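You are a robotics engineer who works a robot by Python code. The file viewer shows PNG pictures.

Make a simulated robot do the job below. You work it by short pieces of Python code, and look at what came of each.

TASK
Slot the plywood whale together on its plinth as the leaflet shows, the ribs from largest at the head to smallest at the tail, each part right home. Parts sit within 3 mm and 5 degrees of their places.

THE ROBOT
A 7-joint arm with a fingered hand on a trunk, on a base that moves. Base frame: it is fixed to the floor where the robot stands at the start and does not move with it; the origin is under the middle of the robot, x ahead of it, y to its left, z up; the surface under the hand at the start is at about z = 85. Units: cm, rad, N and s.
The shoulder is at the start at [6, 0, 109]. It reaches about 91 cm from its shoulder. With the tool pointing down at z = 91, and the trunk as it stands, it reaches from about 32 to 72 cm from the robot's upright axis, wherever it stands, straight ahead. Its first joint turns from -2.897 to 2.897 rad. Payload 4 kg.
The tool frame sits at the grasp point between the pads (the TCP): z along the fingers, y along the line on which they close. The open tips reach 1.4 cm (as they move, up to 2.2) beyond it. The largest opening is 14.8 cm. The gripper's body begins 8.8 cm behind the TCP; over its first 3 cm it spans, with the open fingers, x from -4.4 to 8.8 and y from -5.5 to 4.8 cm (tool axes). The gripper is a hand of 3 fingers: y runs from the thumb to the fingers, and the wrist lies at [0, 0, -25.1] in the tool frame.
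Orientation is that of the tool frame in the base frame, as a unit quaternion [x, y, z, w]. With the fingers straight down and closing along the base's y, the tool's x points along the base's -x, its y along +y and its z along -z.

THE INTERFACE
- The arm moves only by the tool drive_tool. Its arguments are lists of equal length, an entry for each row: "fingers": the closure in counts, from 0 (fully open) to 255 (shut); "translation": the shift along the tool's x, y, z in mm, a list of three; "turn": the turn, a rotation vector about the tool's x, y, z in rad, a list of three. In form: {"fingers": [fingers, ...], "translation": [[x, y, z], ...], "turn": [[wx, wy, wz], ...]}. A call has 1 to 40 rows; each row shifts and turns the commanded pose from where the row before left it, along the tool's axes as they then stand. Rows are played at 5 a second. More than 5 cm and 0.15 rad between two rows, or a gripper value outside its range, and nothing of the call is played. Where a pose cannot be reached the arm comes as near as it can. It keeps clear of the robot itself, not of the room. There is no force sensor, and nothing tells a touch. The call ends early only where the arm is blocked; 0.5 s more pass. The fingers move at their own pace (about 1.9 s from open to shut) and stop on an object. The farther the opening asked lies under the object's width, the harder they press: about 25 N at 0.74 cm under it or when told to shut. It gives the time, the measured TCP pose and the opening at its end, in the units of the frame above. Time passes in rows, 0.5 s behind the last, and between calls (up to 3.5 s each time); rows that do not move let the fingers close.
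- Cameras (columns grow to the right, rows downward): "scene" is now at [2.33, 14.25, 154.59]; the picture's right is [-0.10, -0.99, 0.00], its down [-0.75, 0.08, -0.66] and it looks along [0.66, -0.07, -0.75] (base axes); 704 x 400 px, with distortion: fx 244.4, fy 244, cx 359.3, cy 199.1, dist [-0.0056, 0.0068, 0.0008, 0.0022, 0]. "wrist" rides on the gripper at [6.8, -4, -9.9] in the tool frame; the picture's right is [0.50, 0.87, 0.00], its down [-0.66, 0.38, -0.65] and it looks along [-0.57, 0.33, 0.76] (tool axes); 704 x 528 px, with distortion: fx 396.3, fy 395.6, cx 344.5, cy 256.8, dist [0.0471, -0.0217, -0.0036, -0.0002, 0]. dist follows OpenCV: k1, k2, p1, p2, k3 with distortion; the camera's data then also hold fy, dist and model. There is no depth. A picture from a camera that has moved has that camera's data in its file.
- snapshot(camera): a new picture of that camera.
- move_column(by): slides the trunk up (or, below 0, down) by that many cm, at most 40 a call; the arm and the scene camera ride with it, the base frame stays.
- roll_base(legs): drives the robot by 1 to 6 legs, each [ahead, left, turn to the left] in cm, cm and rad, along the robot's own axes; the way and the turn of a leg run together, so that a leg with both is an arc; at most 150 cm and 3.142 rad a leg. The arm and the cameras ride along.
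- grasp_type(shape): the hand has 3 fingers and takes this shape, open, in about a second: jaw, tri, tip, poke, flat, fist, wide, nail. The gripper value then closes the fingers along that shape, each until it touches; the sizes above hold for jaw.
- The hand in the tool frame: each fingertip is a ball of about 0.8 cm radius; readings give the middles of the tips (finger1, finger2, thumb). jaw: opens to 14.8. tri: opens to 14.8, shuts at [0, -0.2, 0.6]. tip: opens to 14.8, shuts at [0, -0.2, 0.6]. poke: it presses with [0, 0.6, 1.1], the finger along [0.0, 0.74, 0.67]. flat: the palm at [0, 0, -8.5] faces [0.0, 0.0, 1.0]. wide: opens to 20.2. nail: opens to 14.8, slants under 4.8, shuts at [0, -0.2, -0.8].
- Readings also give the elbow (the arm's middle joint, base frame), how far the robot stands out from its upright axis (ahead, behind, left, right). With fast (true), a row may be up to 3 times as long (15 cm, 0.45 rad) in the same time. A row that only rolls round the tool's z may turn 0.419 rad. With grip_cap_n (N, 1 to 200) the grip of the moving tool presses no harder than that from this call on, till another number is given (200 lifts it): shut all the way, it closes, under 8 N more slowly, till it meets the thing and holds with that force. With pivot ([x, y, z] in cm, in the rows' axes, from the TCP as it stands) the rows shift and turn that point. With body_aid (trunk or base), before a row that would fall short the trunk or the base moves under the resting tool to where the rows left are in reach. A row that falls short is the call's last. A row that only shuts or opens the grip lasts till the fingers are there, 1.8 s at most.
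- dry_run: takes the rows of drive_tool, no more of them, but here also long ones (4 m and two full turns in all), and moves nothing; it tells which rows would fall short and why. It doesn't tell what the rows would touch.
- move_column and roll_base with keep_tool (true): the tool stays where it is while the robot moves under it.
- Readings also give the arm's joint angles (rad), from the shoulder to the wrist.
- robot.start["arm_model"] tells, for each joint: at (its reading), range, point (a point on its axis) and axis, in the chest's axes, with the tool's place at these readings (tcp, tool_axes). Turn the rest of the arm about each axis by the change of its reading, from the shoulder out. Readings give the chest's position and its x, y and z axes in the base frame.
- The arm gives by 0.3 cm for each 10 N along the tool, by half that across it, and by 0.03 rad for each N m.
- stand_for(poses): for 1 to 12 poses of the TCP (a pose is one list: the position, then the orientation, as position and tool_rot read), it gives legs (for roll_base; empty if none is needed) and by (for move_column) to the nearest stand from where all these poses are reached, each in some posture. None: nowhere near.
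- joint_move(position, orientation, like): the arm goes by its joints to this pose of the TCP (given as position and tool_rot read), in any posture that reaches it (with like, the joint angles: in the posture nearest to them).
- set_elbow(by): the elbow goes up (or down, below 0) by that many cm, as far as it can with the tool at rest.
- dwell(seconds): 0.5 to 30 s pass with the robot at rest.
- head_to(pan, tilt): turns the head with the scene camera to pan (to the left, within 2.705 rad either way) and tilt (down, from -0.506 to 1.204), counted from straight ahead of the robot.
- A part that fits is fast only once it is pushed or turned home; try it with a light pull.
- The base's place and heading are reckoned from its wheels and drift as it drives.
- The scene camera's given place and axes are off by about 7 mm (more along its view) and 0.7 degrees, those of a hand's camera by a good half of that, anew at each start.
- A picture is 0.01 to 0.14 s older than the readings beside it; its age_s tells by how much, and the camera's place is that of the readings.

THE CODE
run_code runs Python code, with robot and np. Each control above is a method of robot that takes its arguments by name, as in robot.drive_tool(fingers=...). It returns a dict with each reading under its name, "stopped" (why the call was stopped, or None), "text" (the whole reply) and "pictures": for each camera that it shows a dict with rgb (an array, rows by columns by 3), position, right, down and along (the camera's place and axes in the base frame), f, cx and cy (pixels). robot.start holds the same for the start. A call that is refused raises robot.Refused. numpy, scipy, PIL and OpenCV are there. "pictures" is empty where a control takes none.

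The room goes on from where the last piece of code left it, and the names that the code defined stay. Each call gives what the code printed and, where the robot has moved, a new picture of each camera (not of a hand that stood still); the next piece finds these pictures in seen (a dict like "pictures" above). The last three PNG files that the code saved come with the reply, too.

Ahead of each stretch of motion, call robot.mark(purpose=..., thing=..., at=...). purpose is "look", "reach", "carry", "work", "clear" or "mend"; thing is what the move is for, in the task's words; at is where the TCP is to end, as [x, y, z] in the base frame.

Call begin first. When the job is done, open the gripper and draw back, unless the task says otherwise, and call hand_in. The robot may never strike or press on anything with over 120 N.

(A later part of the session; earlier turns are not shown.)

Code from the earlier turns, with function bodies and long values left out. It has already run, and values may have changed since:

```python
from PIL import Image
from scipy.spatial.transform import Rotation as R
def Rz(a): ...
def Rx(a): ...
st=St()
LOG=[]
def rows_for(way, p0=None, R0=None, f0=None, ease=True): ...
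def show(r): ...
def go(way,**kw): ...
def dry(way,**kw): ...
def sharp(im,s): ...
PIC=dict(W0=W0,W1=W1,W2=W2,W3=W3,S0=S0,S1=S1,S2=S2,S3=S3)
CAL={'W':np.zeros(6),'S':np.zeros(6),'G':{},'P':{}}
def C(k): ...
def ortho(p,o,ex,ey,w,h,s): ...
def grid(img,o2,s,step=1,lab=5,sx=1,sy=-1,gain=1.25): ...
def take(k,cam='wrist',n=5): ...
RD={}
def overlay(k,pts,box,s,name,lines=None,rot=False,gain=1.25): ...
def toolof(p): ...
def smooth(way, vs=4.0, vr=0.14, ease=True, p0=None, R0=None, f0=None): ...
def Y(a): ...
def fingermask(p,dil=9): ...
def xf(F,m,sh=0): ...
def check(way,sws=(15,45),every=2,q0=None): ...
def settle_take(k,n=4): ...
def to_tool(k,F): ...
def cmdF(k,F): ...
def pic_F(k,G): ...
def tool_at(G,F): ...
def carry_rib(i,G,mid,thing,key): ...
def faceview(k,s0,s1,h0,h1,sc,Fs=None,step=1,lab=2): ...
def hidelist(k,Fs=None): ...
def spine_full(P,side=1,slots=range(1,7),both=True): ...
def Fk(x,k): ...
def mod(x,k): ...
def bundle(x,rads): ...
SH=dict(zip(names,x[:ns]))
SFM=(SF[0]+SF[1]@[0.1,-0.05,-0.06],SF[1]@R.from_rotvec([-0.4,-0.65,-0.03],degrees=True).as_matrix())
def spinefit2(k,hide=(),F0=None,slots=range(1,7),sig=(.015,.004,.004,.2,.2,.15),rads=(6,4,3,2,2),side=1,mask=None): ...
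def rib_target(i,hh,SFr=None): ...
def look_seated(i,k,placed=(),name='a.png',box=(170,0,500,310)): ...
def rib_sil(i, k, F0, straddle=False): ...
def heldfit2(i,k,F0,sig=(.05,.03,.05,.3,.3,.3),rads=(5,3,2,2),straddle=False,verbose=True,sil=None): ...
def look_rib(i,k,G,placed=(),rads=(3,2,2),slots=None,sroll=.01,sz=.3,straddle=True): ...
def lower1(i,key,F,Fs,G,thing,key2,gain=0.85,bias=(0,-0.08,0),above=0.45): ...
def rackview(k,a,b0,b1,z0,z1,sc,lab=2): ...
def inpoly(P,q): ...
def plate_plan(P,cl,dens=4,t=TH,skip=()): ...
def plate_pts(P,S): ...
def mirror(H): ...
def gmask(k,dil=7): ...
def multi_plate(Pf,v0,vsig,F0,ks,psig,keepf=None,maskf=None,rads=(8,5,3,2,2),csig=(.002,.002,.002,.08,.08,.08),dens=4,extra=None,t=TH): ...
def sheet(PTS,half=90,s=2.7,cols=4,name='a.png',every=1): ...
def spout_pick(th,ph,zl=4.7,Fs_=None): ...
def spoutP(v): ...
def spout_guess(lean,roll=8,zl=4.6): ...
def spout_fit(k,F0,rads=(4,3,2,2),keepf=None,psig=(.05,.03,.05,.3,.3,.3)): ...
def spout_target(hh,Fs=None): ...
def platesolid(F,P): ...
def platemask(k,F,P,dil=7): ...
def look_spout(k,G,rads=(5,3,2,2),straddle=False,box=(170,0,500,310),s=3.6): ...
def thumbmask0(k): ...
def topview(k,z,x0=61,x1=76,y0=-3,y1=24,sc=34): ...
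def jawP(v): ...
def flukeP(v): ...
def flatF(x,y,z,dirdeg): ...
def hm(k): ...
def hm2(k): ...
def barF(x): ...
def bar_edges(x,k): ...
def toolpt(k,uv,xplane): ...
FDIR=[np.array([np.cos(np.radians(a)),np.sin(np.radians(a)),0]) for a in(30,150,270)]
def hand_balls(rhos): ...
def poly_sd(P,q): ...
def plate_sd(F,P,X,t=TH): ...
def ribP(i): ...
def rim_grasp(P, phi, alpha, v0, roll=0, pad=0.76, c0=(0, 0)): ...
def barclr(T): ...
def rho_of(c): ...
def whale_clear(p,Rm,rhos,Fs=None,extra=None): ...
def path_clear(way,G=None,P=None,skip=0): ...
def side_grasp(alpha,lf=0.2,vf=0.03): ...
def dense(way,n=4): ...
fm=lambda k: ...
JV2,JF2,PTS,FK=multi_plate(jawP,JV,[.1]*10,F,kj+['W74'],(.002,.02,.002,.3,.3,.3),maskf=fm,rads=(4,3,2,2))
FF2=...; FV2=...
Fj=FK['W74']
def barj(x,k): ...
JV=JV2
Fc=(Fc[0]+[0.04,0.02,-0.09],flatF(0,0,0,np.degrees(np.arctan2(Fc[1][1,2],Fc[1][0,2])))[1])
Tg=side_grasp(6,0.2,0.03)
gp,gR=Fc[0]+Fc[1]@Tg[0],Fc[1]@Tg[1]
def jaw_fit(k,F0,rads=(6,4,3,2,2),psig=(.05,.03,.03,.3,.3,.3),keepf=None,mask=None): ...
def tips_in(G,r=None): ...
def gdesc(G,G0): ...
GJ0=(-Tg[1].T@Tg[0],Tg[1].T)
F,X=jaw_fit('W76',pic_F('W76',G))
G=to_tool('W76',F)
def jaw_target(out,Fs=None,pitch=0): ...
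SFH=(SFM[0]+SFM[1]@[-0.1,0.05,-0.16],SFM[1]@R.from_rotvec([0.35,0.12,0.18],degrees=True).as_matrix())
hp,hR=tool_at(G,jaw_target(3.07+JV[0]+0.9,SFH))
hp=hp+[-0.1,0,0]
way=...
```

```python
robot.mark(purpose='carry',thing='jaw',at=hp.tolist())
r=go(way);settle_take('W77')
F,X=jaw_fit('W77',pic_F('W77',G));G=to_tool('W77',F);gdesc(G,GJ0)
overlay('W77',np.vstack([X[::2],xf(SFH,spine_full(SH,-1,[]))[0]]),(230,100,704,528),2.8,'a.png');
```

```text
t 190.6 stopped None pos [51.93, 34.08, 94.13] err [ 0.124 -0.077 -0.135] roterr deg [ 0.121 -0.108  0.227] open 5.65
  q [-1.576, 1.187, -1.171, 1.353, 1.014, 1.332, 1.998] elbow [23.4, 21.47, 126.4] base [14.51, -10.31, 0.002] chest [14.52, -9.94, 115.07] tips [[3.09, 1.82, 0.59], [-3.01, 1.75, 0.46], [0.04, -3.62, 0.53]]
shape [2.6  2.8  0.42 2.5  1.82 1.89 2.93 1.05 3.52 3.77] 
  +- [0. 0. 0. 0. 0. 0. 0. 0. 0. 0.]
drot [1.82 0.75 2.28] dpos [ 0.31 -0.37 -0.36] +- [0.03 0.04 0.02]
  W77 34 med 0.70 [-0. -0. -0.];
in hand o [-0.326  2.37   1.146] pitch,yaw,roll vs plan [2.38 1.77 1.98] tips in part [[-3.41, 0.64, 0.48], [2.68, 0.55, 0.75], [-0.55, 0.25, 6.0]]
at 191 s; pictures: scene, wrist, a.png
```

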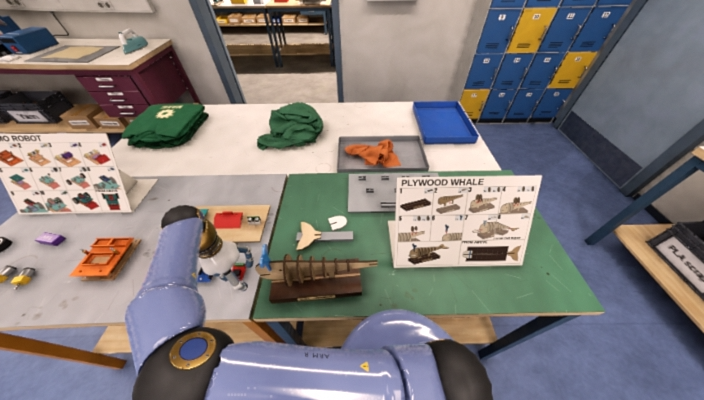

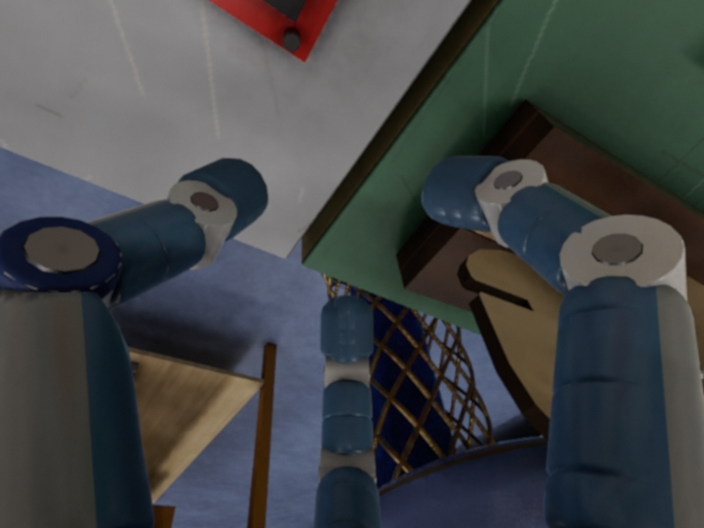

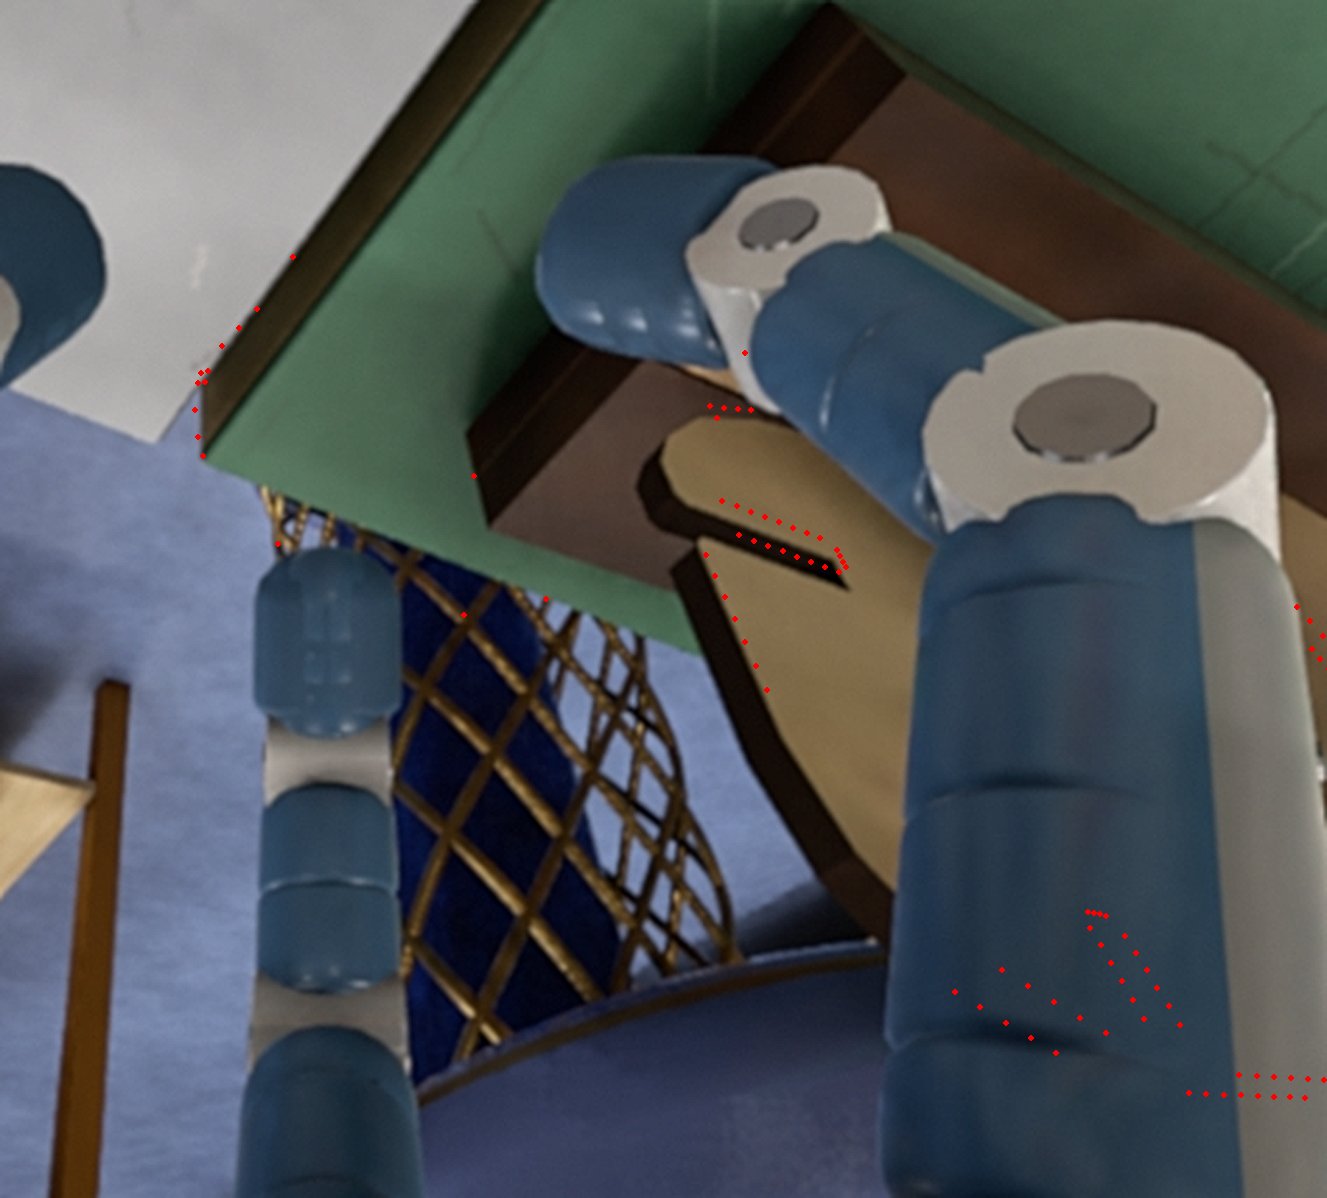

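```python
take('S77','scene',n=8)
a=np.array(sharp(Image.fromarray(PIC['S77']['rgb']).crop((240,190,400,310)),9));Image.fromarray(a).save('a.png')
Image.fromarray(grid(ortho(C('S77'),[82,24,85.9],[0,-1,0],[-1,0,0],32,22,40),(24,82),40,1,2,sx=-1,sy=-1,gain=0.9)).save('b.png')
print(r['text'])
```

```text
t: 190.6
position: [51.93, 34.08, 94.13]
tool_rot: [0.999, -0.019, -0.002, 0.042]
opening: 5.65
shape: jaw
fingertips: [[3.09, 1.82, 0.59], [-3.01, 1.75, 0.46], [0.04, -3.62, 0.53]]
joint angles: [-1.576, 1.187, -1.171, 1.353, 1.014, 1.332, 1.998]
elbow: [23.4, 21.47, 126.4]
joints allow a turn about the tool's z of: [1.047, -6.109]
trunk travel left (down, up): [-58.7, 0.3]
robot x, y, heading: [14.51, -10.31, 0.002]
stands out: [47.0, 33.3, 51.9, 32.8]
chest position: [14.52, -9.94, 115.07]
chest axes: [[1.0, -0.0006, 0.0], [0.0006, 1.0, -0.0003], [0.0, 0.0003, 1.0]]
head pan, tilt: [-0.101, 0.846]
at 191 s; pictures: a.png, b.png
```

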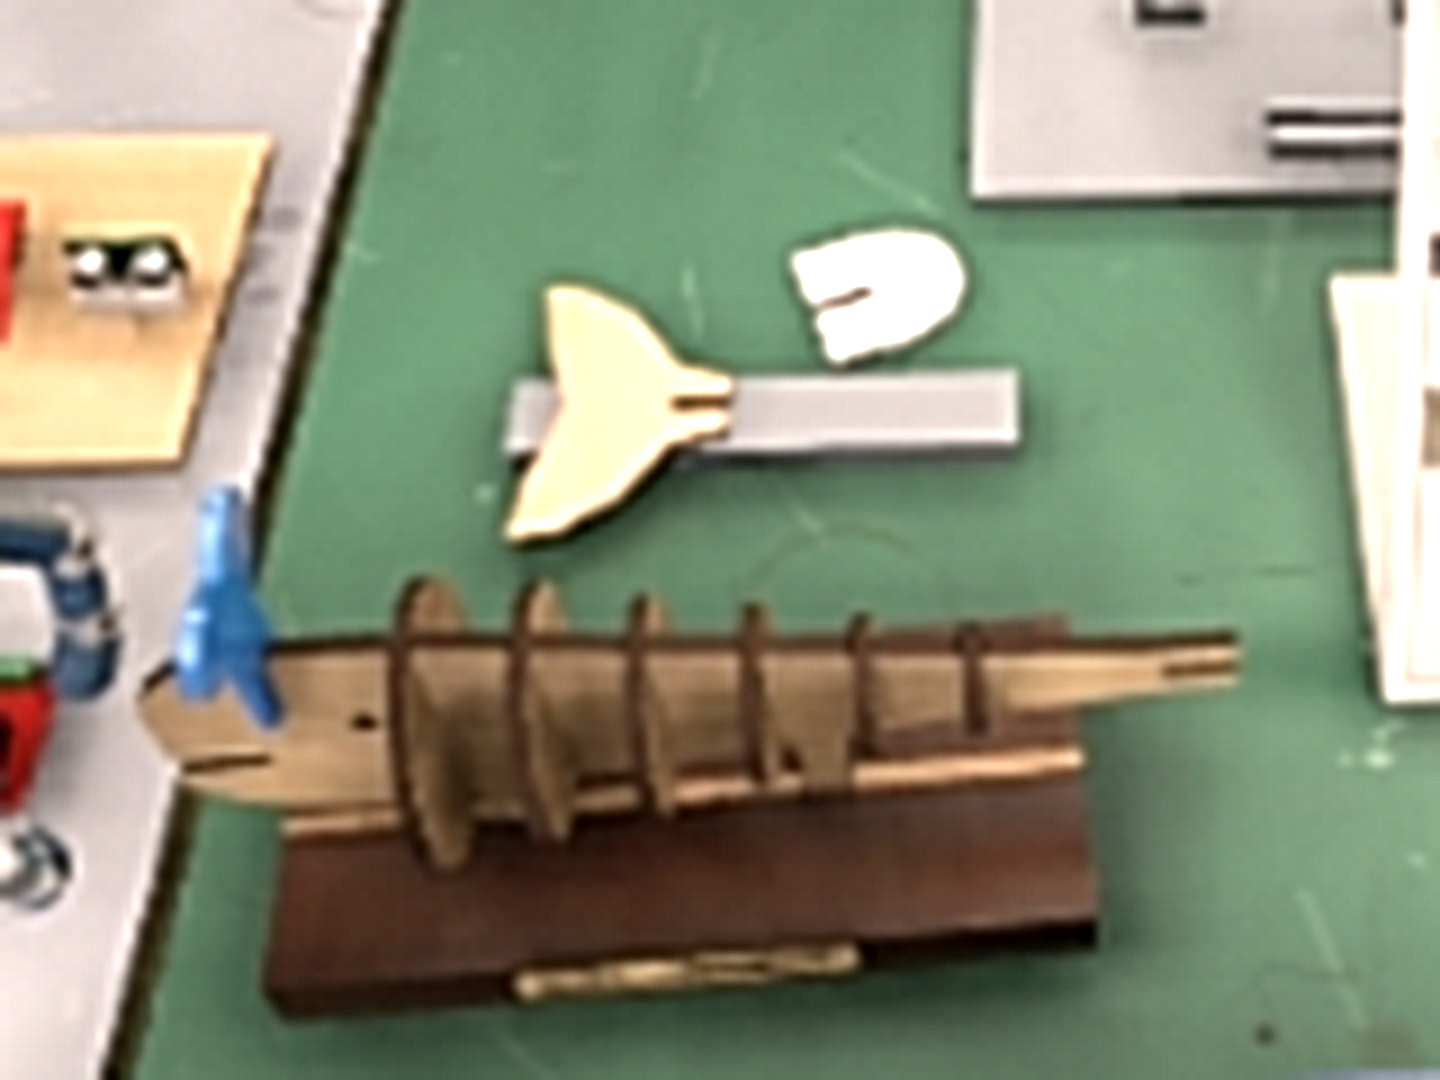

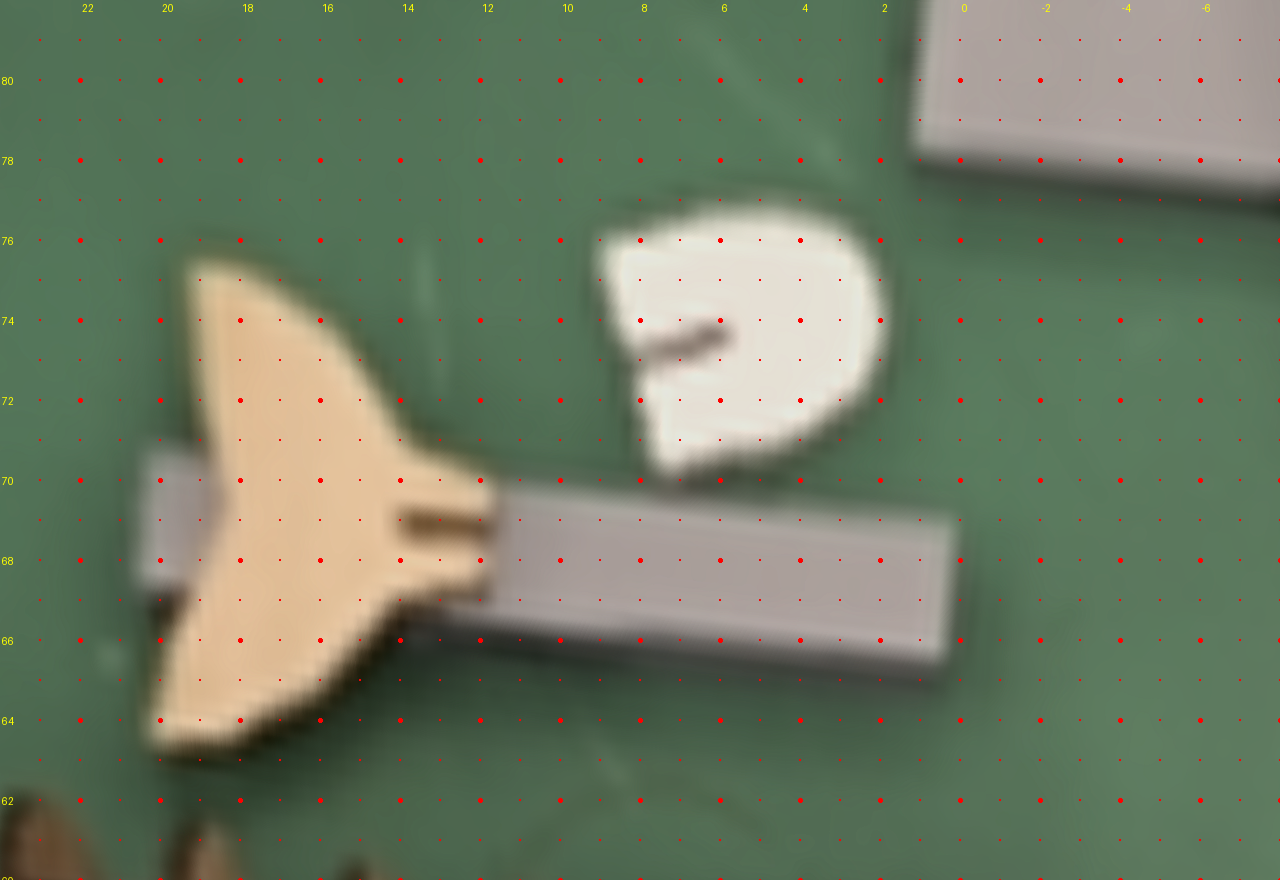

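```python
print([w[2] for w in way])
sv=(st.p,st.R,st.f);st.p,st.R,st.f=gp+[0,0,0.8],gR,158
rows=rows_for(way)[0];st.p,st.R,st.f=sv
print(rows['fingers']);print(np.round(rows['translation'][:8],1).tolist());print(np.round(rows['turn'][:8],3).tolist())
print(np.round([w[0] for w in way[:9]],1).tolist())
for k,h in(('S77',None),):
    v,F,PTS,FK=multi_plate(flukeP,FV2,[.001]*13,FF2,[k],(.001,.05,.001,.5,.001,.5),csig=[1e-4]*6,rads=(3,2,2),dens=2);print(F[0])
    v,F,PTS,FK=multi_plate(jawP,JV,[.001]*10,flatF(73.6,5.8,85.62,-77),[k],(.001,.1,.001,.5,.001,.5),csig=[1e-4]*6,rads=(3,2,2),dens=2);print(F[0],np.degrees(np.arctan2(F[1][1,2],F[1][0,2])));JT=F
```

```text
[158, 158, 158, 158, 158, 158, 158, 158, 158, 158, 158, 158, 158, 158, 158, 158, 158, 158, 158, 158, 158, 158, 158, 158, 158, 158]
[158, 158, 158, 158, 158, 158, 158, 158, 158, 158, 158, 158, 158, 158, 158, 158, 158, 158, 158, 158, 158, 158, 158, 158, 158, 158]
[[-1.1, 5.4, -16.3], [-2.2, 13.8, -19.3], [-0.8, 15.3, -9.1], [1.4, 16.1, -6.4], [4.2, 16.2, -4.3], [7.4, 15.6, -2.8], [11.0, 14.2, -1.6], [15.0, 11.7, -0.5]]
[[-0.0, -0.005, 0.049], [0.0, -0.014, 0.129], [-0.0, -0.014, 0.135], [0.0, -0.014, 0.135], [-0.0, -0.014, 0.135], [-0.0, -0.014, 0.135], [0.0, -0.014, 0.135], [0.0, -0.014, 0.135]]
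[[67.0, 2.6, 90.1], [67.4, 3.8, 92.1], [67.8, 5.1, 93.2], [68.3, 6.6, 94.0], [68.8, 8.1, 94.6], [69.2, 9.8, 95.1], [69.4, 11.6, 95.4], [69.5, 13.5, 95.5], [69.4, 15.5, 95.7]]
shape [ 2.22  1.2   1.79 -0.01  4.22  1.81  5.52  3.83  5.83  5.58  3.01  5.19  4.19] 
  +- [0. 0. 0. 0. 0. 0. 0. 0. 0. 0. 0. 0. 0.]
drot [0.   0.53 0.  ] dpos [-0.13 -0.    0.13] +- [0.04 0.   0.03]
  S77 102 med 0.31 [ 0.  0. -0.];
[67.949 13.825 87.175]
shape [2.6  2.8  0.42 2.5  1.82 1.89 2.93 1.05 3.52 3.77] 
  +- [0. 0. 0. 0. 0. 0. 0. 0. 0. 0.]
drot [-0.    2.01 -0.  ] dpos [ 0.13 -0.    0.13] +- [0.04 0.   0.03]
  S77 81 med 0.17 [ 0. -0. -0.];
[73.752  5.701 85.62 ] -74.99211793684239
at 191 s; pictures: none, as the robot has not moved
```

```python
def ball_outline(k,tip,r_=0.8,n=40):
    p,Rm=toolof(PIC[k])[:2];c=C(k);X=p+Rm@np.array(tip);d=X-c['position'];d/=np.linalg.norm(d);a=np.cross(d,[0,0,1.]);a/=np.linalg.norm(a);b=np.cross(d,a);t=np.linspace(0,2*np.pi,n,endpoint=False)
    return X+r_*(np.cos(t)[:,None]*a+np.sin(t)[:,None]*b)
rows_=[]
for j,box in((1,(305,280,385,370)),(0,(410,130,510,242))):
    ims=[]
    for k in('W74','W75','W76','W77'):
        b=box if not(k=='W74' and j==0) else (450,110,550,222)
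        ims.append(np.array(overlay(k,ball_outline(k,RD[k]['fingertips'][j]),b,480/(b[2]-b[0]),None))[:535])
    rows_.append(np.hstack(ims))
Image.fromarray(np.vstack(rows_)).save('a.png')
print({k:np.round(v,3) if not isinstance(v,dict) else len(v) for k,v in CAL.items()})
```

```text
{'W': array([ 0.005,  0.002,  0.007, -0.115, -0.111, -0.331]), 'S': array([0.015, 0.005, 0.011, 0.866, 0.154, 1.313]), 'G': 1, 'P': 11}
at 191 s; pictures: a.png
```

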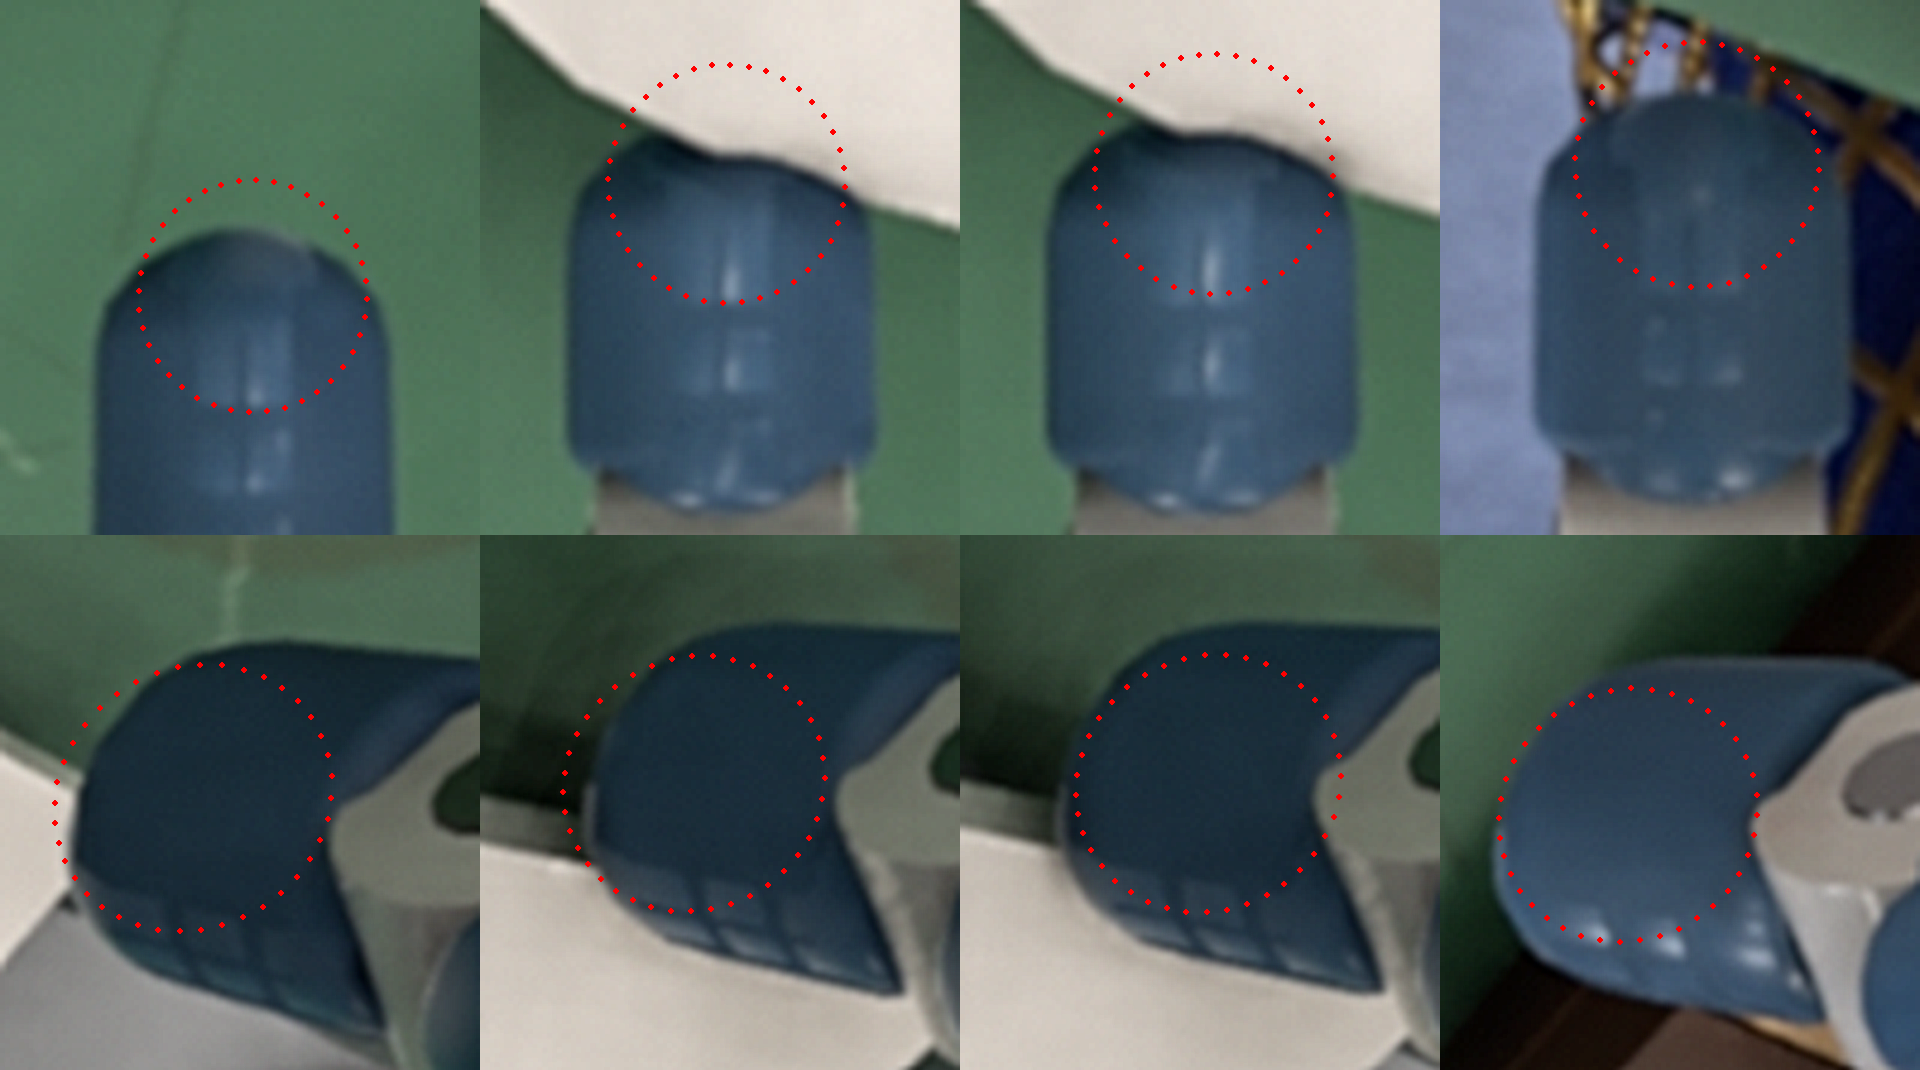

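```python
print(whale_clear(st.p,st.R,8.28))
JT=(JT[0]+[-0.15,-0.1,0],JT[1])
def nail_pose(F,lc=0.35,z=0):
    d=np.degrees(np.arctan2(F[1][1,2],F[1][0,2]));Rn=Y(d+30)
    p=F[0]+F[1]@[0,0,lc];p[2]=z;return p,Rn
p_,R_=nail_pose(JT,z=90.5);print(p_,np.round(np.array(FDIR)@R_.T@JT[1],2))
way=smooth([(st.p+[3,2,2.5],Rz(15)@st.R,60),((66,29,97.5),Y(-125),110),((72.5,14,95),Y(-68),128),(p_,R_,130)],vs=3.9,vr=.14,f0=0)
sv=st.f;st.f=0;path_clear(dense(way,2));st.f=sv;check(way);dr=dry(way)
```

```text
{'spout': (5.51, 'palm'), 'spine': (4.68, 'palm'), 'ribs': (9.17, 'f1.0'), 'table': (6.8, 'f3.0'), 'leaf': (40.99, 'f1.0')}
[73.692  5.263 90.5  ] [[-0.    0.   -1.  ]
 [ 0.87  0.    0.5 ]
 [-0.87 -0.    0.5 ]]
{'spout': (2.65, 'f2.1', 9), 'spine': (1.54, 'f2.0', 6), 'ribs': (7.33, 'f2.1', 10), 'table': (3.75, 'f1.0', 37), 'leaf': (14.48, 'f3.1', 37)}
sw 15 arm clr 15.4 hand clr 14.7 ikerr 0.00 maxreach 60.3 q [-0.487  0.908 -0.335  1.394  0.338  0.896 -0.726]
sw 45 arm clr 15.8 hand clr 14.7 ikerr 0.00 maxreach 60.3 q [-0.802  1.102 -0.916  1.394  0.918  1.098 -1.053]
19 rows: every row is in reach
fingertips at the last pose, as now bent (base frame): [[72.8, 8.7, 89.9], [77.1, 4.4, 90.0], [71.2, 2.7, 89.9]]
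at 191 s; pictures: scene, wrist
```

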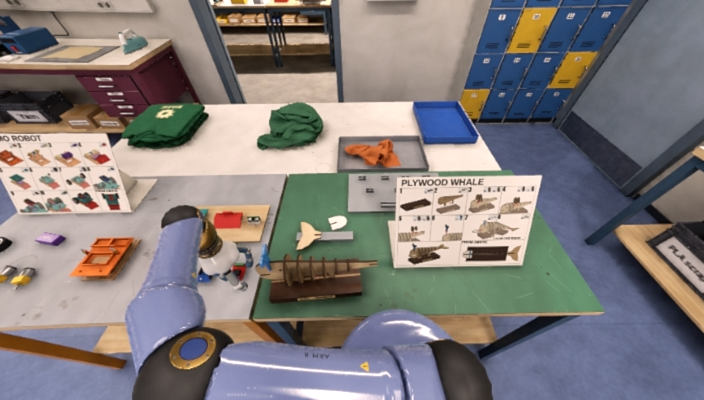

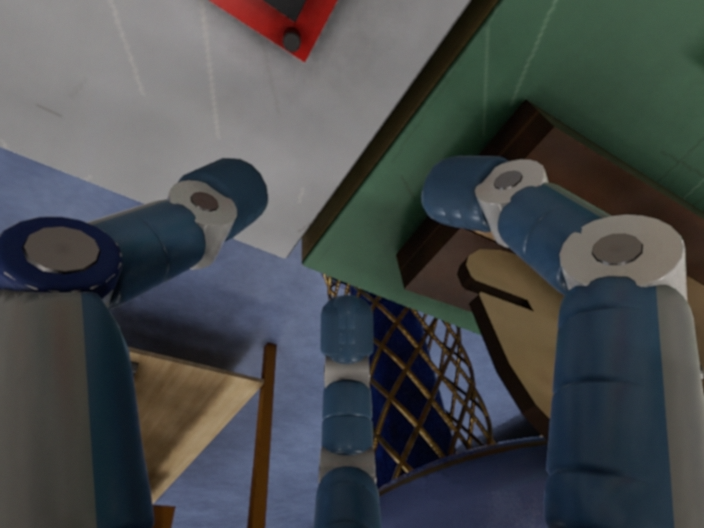

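```python
robot.mark(purpose='mend',thing='jaw',at=[p_[0],p_[1],86.0])
r=robot.grasp_type(shape='nail');st.f=0;st.last=r;LOG.append(r);show(r)
way=smooth([(st.p+[4,3.5,1.5],Rz(12)@st.R,60),((68,31,96.5),Y(-122),115),((73,14,94.5),Y(-68),128),(p_,R_,130)],vs=3.9,vr=.14)
path_clear(dense(way,2))
r=go(way,grip_cap_n=5);settle_take('W78')
F,X=jaw_fit('W78',JT,rads=(12,8,4,2,2),psig=(.003,.05,.003,.4,.2,.4));print(F[0],np.degrees(np.arctan2(F[1][1,2],F[1][0,2])))
overlay('W78',np.vstack([X]+[ball_outline('W78',t) for t in r['fingertips']]),(120,60,580,420),2.8,'a.png');
```

```text
t 191.5 stopped None pos [51.93, 34.1, 94.12] err [ 0.124 -0.057 -0.145] roterr deg [ 0.121 -0.108  0.227] open 13.93
  q [-1.576, 1.189, -1.171, 1.353, 1.014, 1.332, 1.998] elbow [23.4, 21.47, 126.4] base [14.51, -10.31, 0.002] chest [14.52, -9.94, 115.07] tips [[7.07, 4.06, 0.59], [-6.81, 3.89, 0.71], [-0.06, -7.93, 0.69]]
{'spout': (5.39, 'f2.1', 8), 'spine': (3.53, 'f2.0', 5), 'ribs': (9.0, 'f3.1', 24), 'table': (3.75, 'f1.0', 37), 'leaf': (14.48, 'f3.1', 37)}
t 195.9 stopped None pos [73.8, 5.26, 90.5] err [ 0.108 -0.003  0.   ] roterr deg [ 0.106 -0.044  0.325] open 7.22
  q [-0.744, 1.052, -0.798, 1.384, 0.805, 1.042, -0.997] elbow [44.82, 8.68, 129.76] base [14.51, -10.31, 0.002] chest [14.45, -10.03, 115.26] tips [[3.79, 2.2, 0.56], [-3.74, 2.14, 0.64], [0.03, -4.36, 0.63]]
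shape [2.6  2.8  0.42 2.5  1.82 1.89 2.93 1.05 3.52 3.77] 
  +- [0. 0. 0. 0. 0. 0. 0. 0. 0. 0.]
drot [-0.13 -0.45  0.15] dpos [ 0.04 -0.16  0.05] +- [0.01 0.01 0.  ]
  W78 192 med 0.21 [ 0. -0. -0.];
[73.656  5.567 85.456] -75.4394773434782
at 196 s; pictures: scene, wrist, a.png
```

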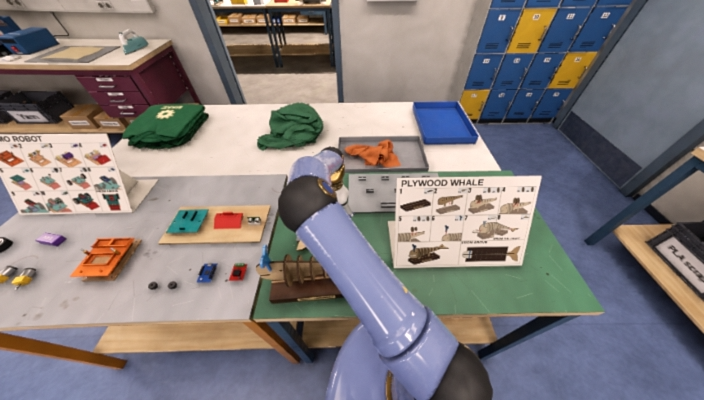

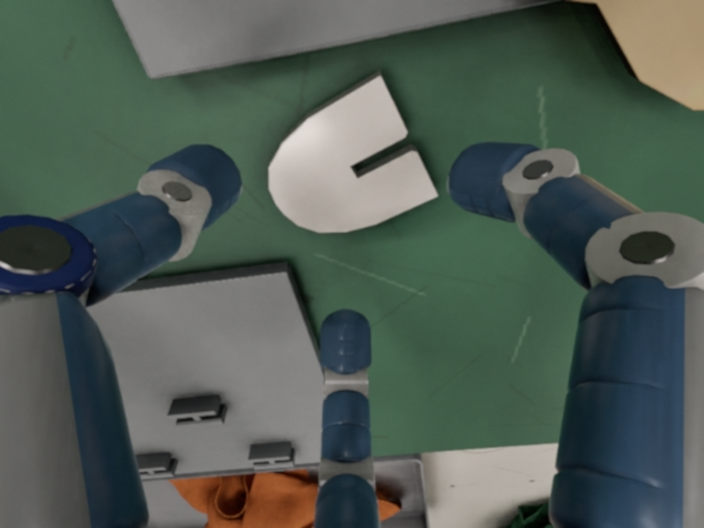

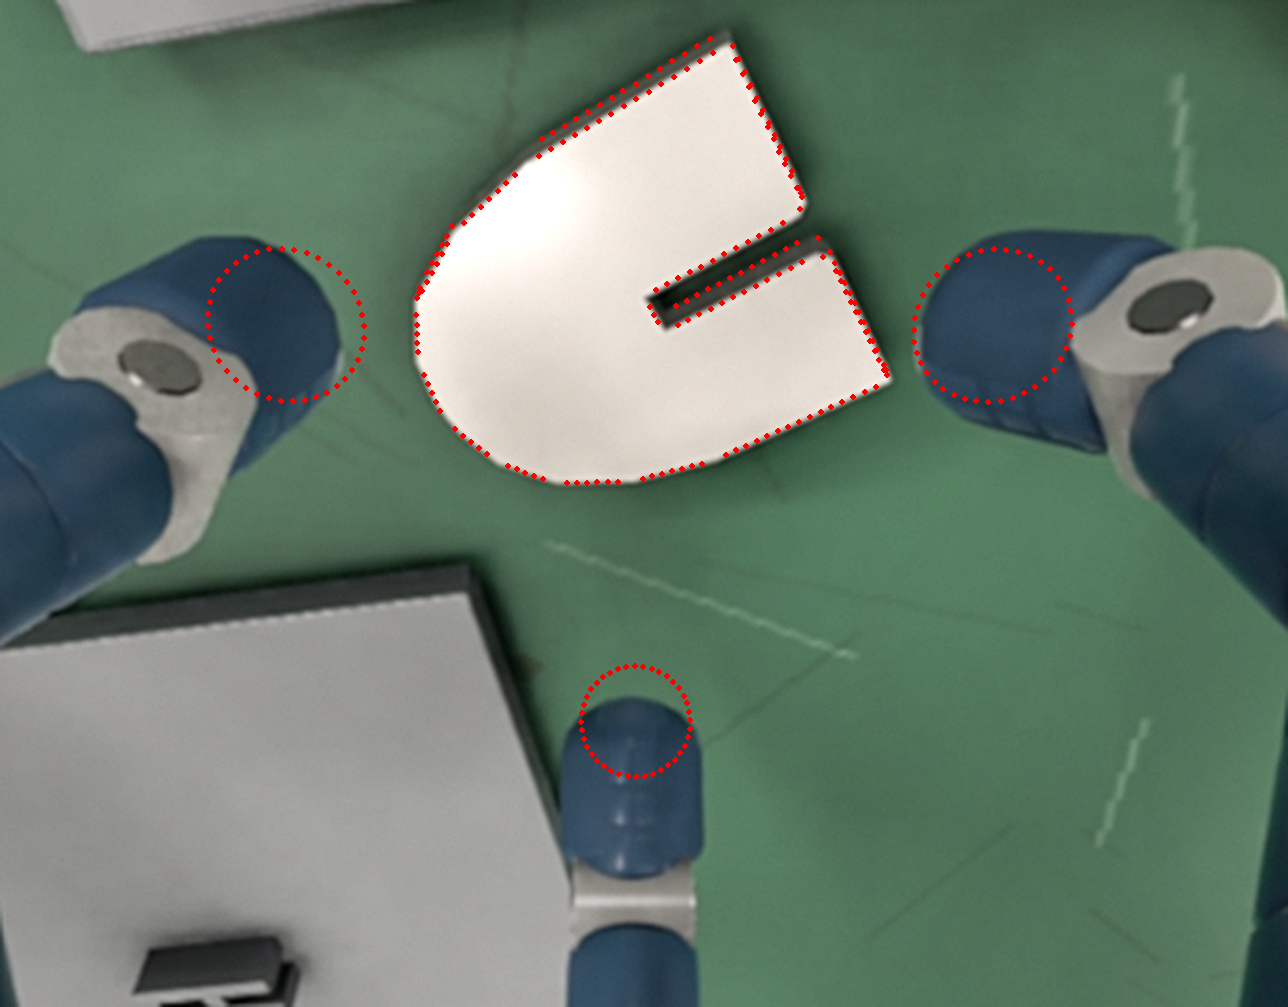

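```python
JT78=F
robot.mark(purpose='look',thing='jaw',at=(st.p-[0,0,1.5]).tolist())
r=go([(st.p-[0,0,1.5],None,156,1.6)]);settle_take('W79')
overlay('W79',np.vstack([ball_outline('W79',t) for t in r['fingertips']]),(120,60,580,420),2.8,'a.png');
```

```text
t 196.7 stopped None pos [73.83, 5.27, 89.01] err [0.138 0.007 0.01 ] roterr deg [0.044 0.106 0.07 ] open 6.07
  q [-0.733, 1.075, -0.78, 1.379, 0.813, 1.021, -0.998] elbow [45.08, 8.41, 128.74] base [14.51, -10.31, 0.002] chest [14.5, -10.05, 115.26] tips [[3.12, 1.99, -0.12], [-3.23, 1.91, -0.09], [-0.01, -3.68, -0.06]]
at 197 s; pictures: scene, wrist, a.png
```

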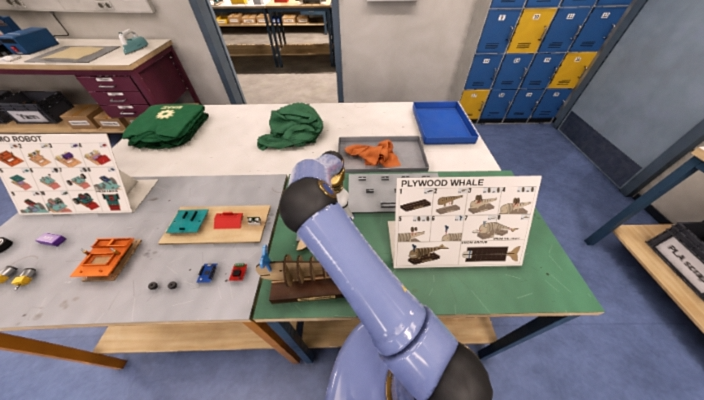

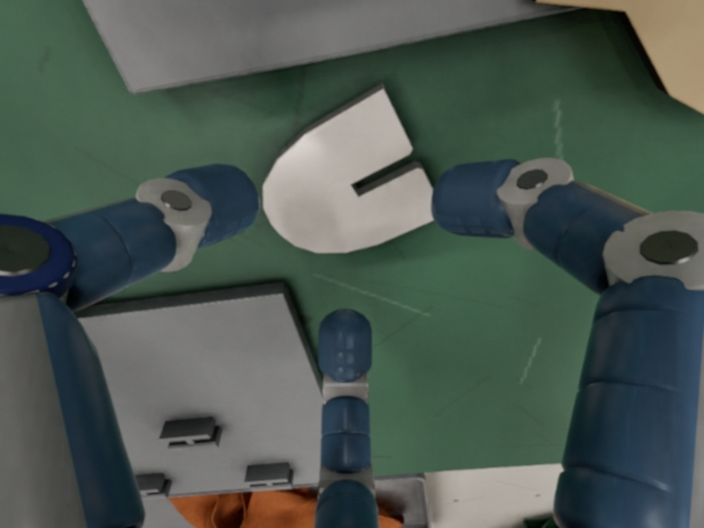

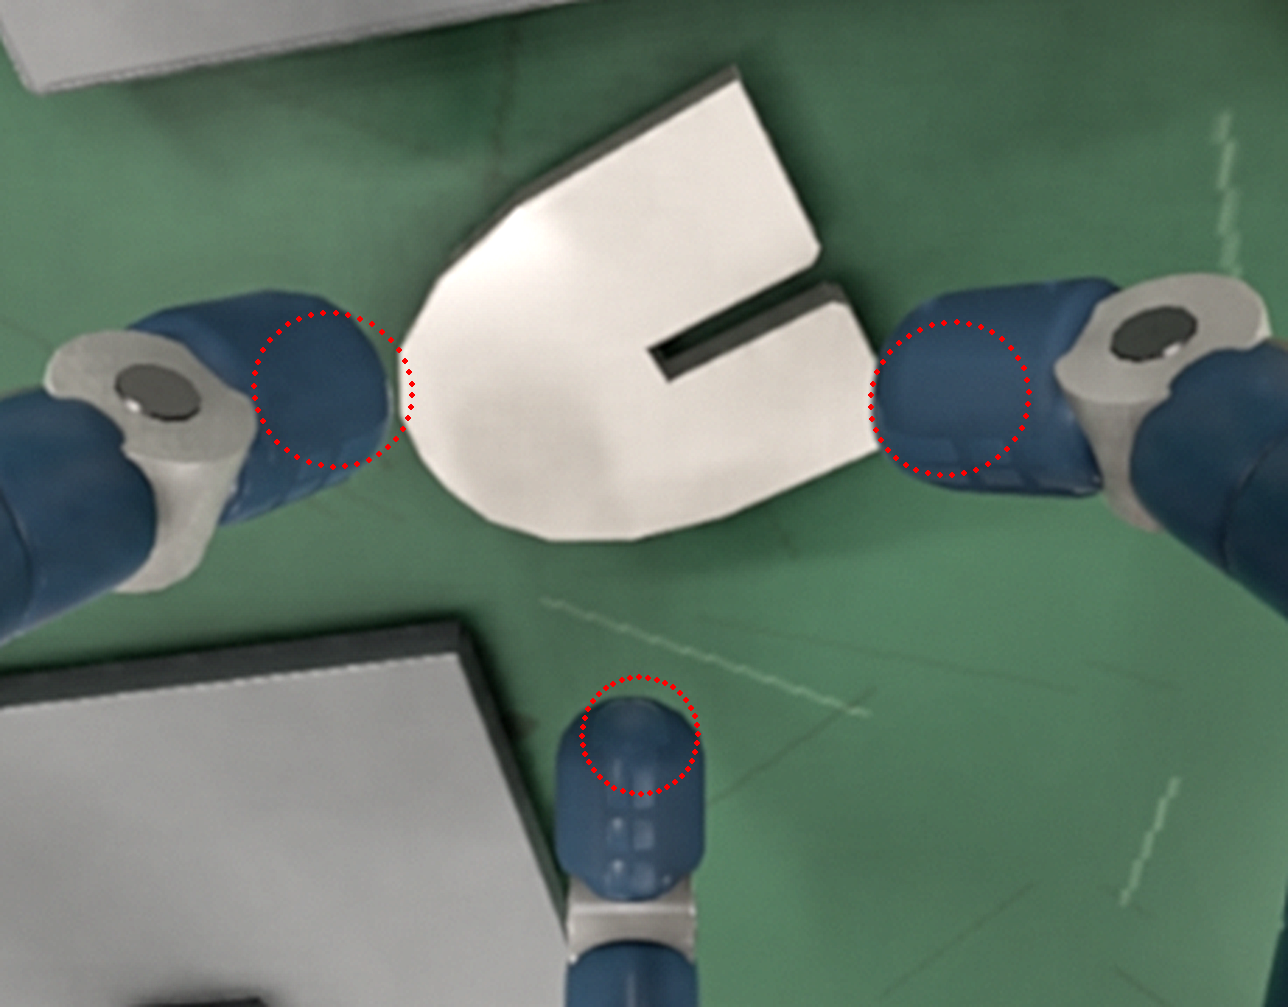

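```python
settle_take('W80'); take('S80','scene')
F,X=jaw_fit('W80',JT78)
print(F)
im=overlay('W80',platesolid(F,jawP(JV)),(0,0,704,528),1.6,'a.png')
Image.fromarray(C('S80')['rgb']).resize((1408,800),Image.LANCZOS).save('b.png')
```

```text
shape [2.6  2.8  0.42 2.5  1.82 1.89 2.93 1.05 3.52 3.77] 
  +- [0. 0. 0. 0. 0. 0. 0. 0. 0. 0.]
drot [-0.39 -0.21  0.59] dpos [0.21 0.13 0.08] +- [0.01 0.02 0.  ]
  W80 180 med 0.21 [ 0. -0.  0.];
(array([73.878,  5.546, 85.585]), array([[ 0.969, -0.015,  0.248],
       [ 0.248,  0.006, -0.969],
       [ 0.013,  1.   ,  0.009]]))
at 197 s; pictures: a.png, b.png
```

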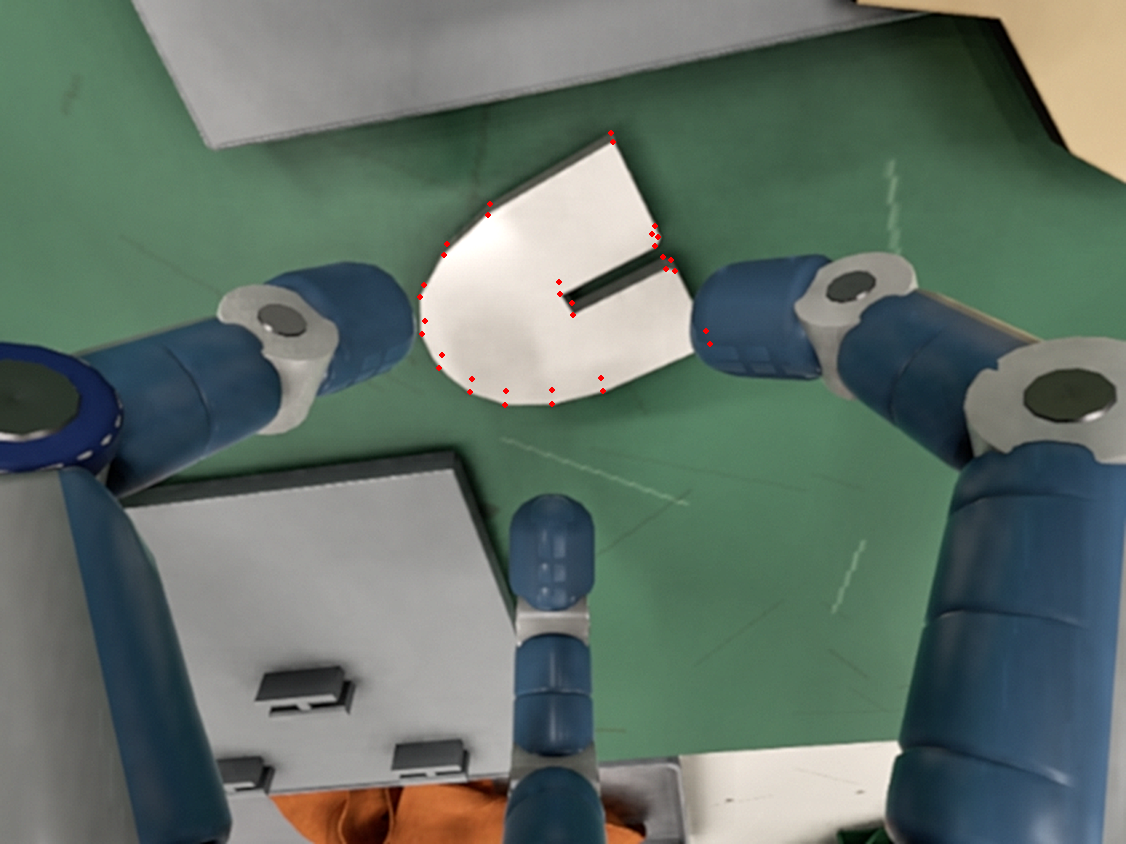

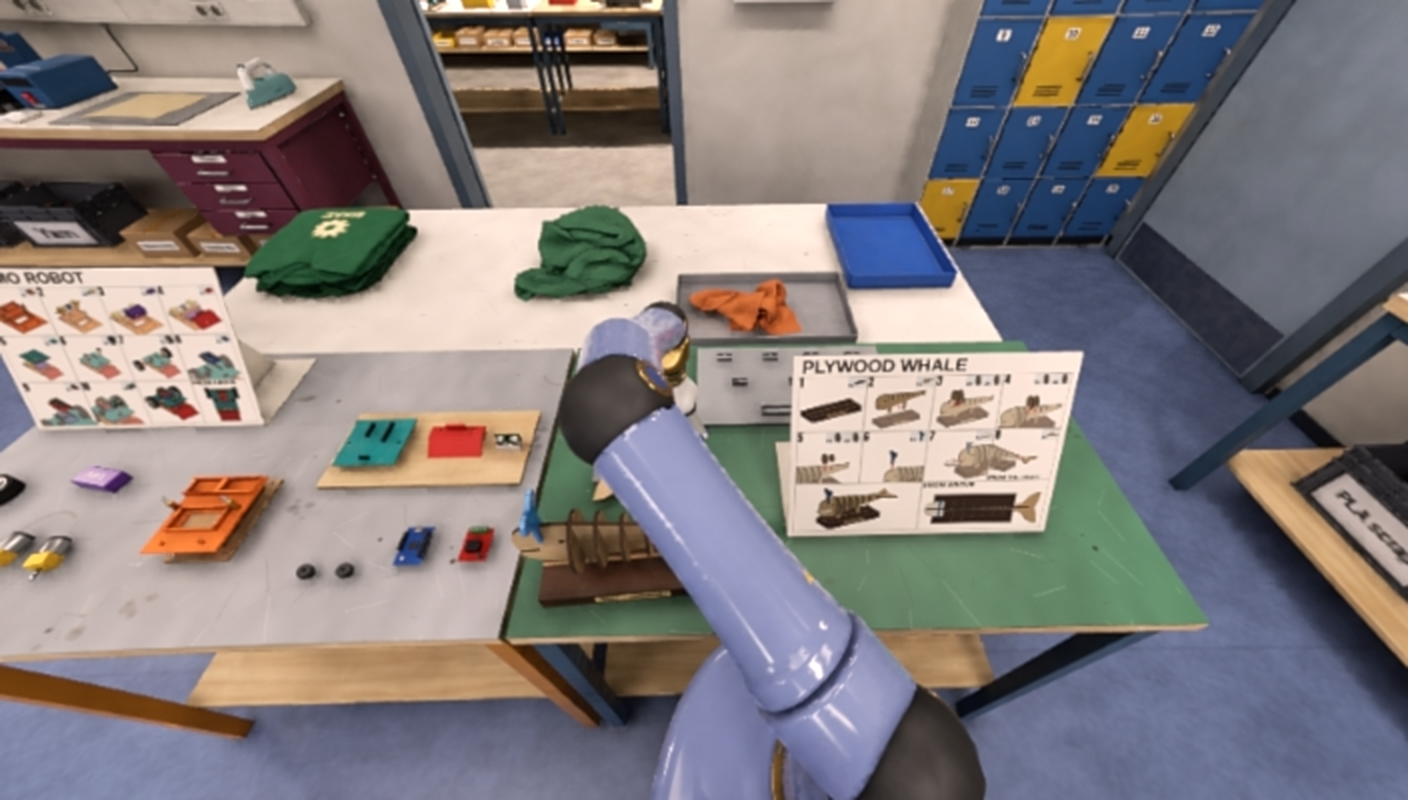

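```python
JT80=F
tips=st.last['fingertips']
L=[ball_outline('W80',t) for t in tips]
L=[np.vstack([l,l[:1]]) for l in L]
overlay('W80',[],(150,60,550,420),3,'a.png',lines=L)
Fc=cmdF('W80',JT80);print(Fc)
pn,Rn=nail_pose(Fc,0.35,87);print(pn,np.degrees(R.from_matrix(Rn@st.R.T).as_rotvec()))
P=jawP(JV)
for rho in (3.5,3.7,3.85,4.0):
    T=np.array([[np.cos(a)*rho,np.sin(a)*rho,0] for a in np.radians([30,150,270])])
    X=pn+T@Rn.T;X[:,2]=Fc[0][2]
    print(rho,np.round(plate_sd(Fc,P,X)-0.8,2))
```

```text
(array([73.613,  5.581, 85.517]), array([[ 0.969, -0.017,  0.247],
       [ 0.247,  0.005, -0.969],
       [ 0.015,  1.   ,  0.009]]))
[73.699  5.242 87.   ] [ 0.     0.    -0.714]
3.5 [-0.07 -0.2  -0.2 ]
3.7 [0.09 0.   0.  ]
3.85 [0.22 0.15 0.15]
4.0 [0.36 0.3  0.3 ]
at 197 s; pictures: a.png
```

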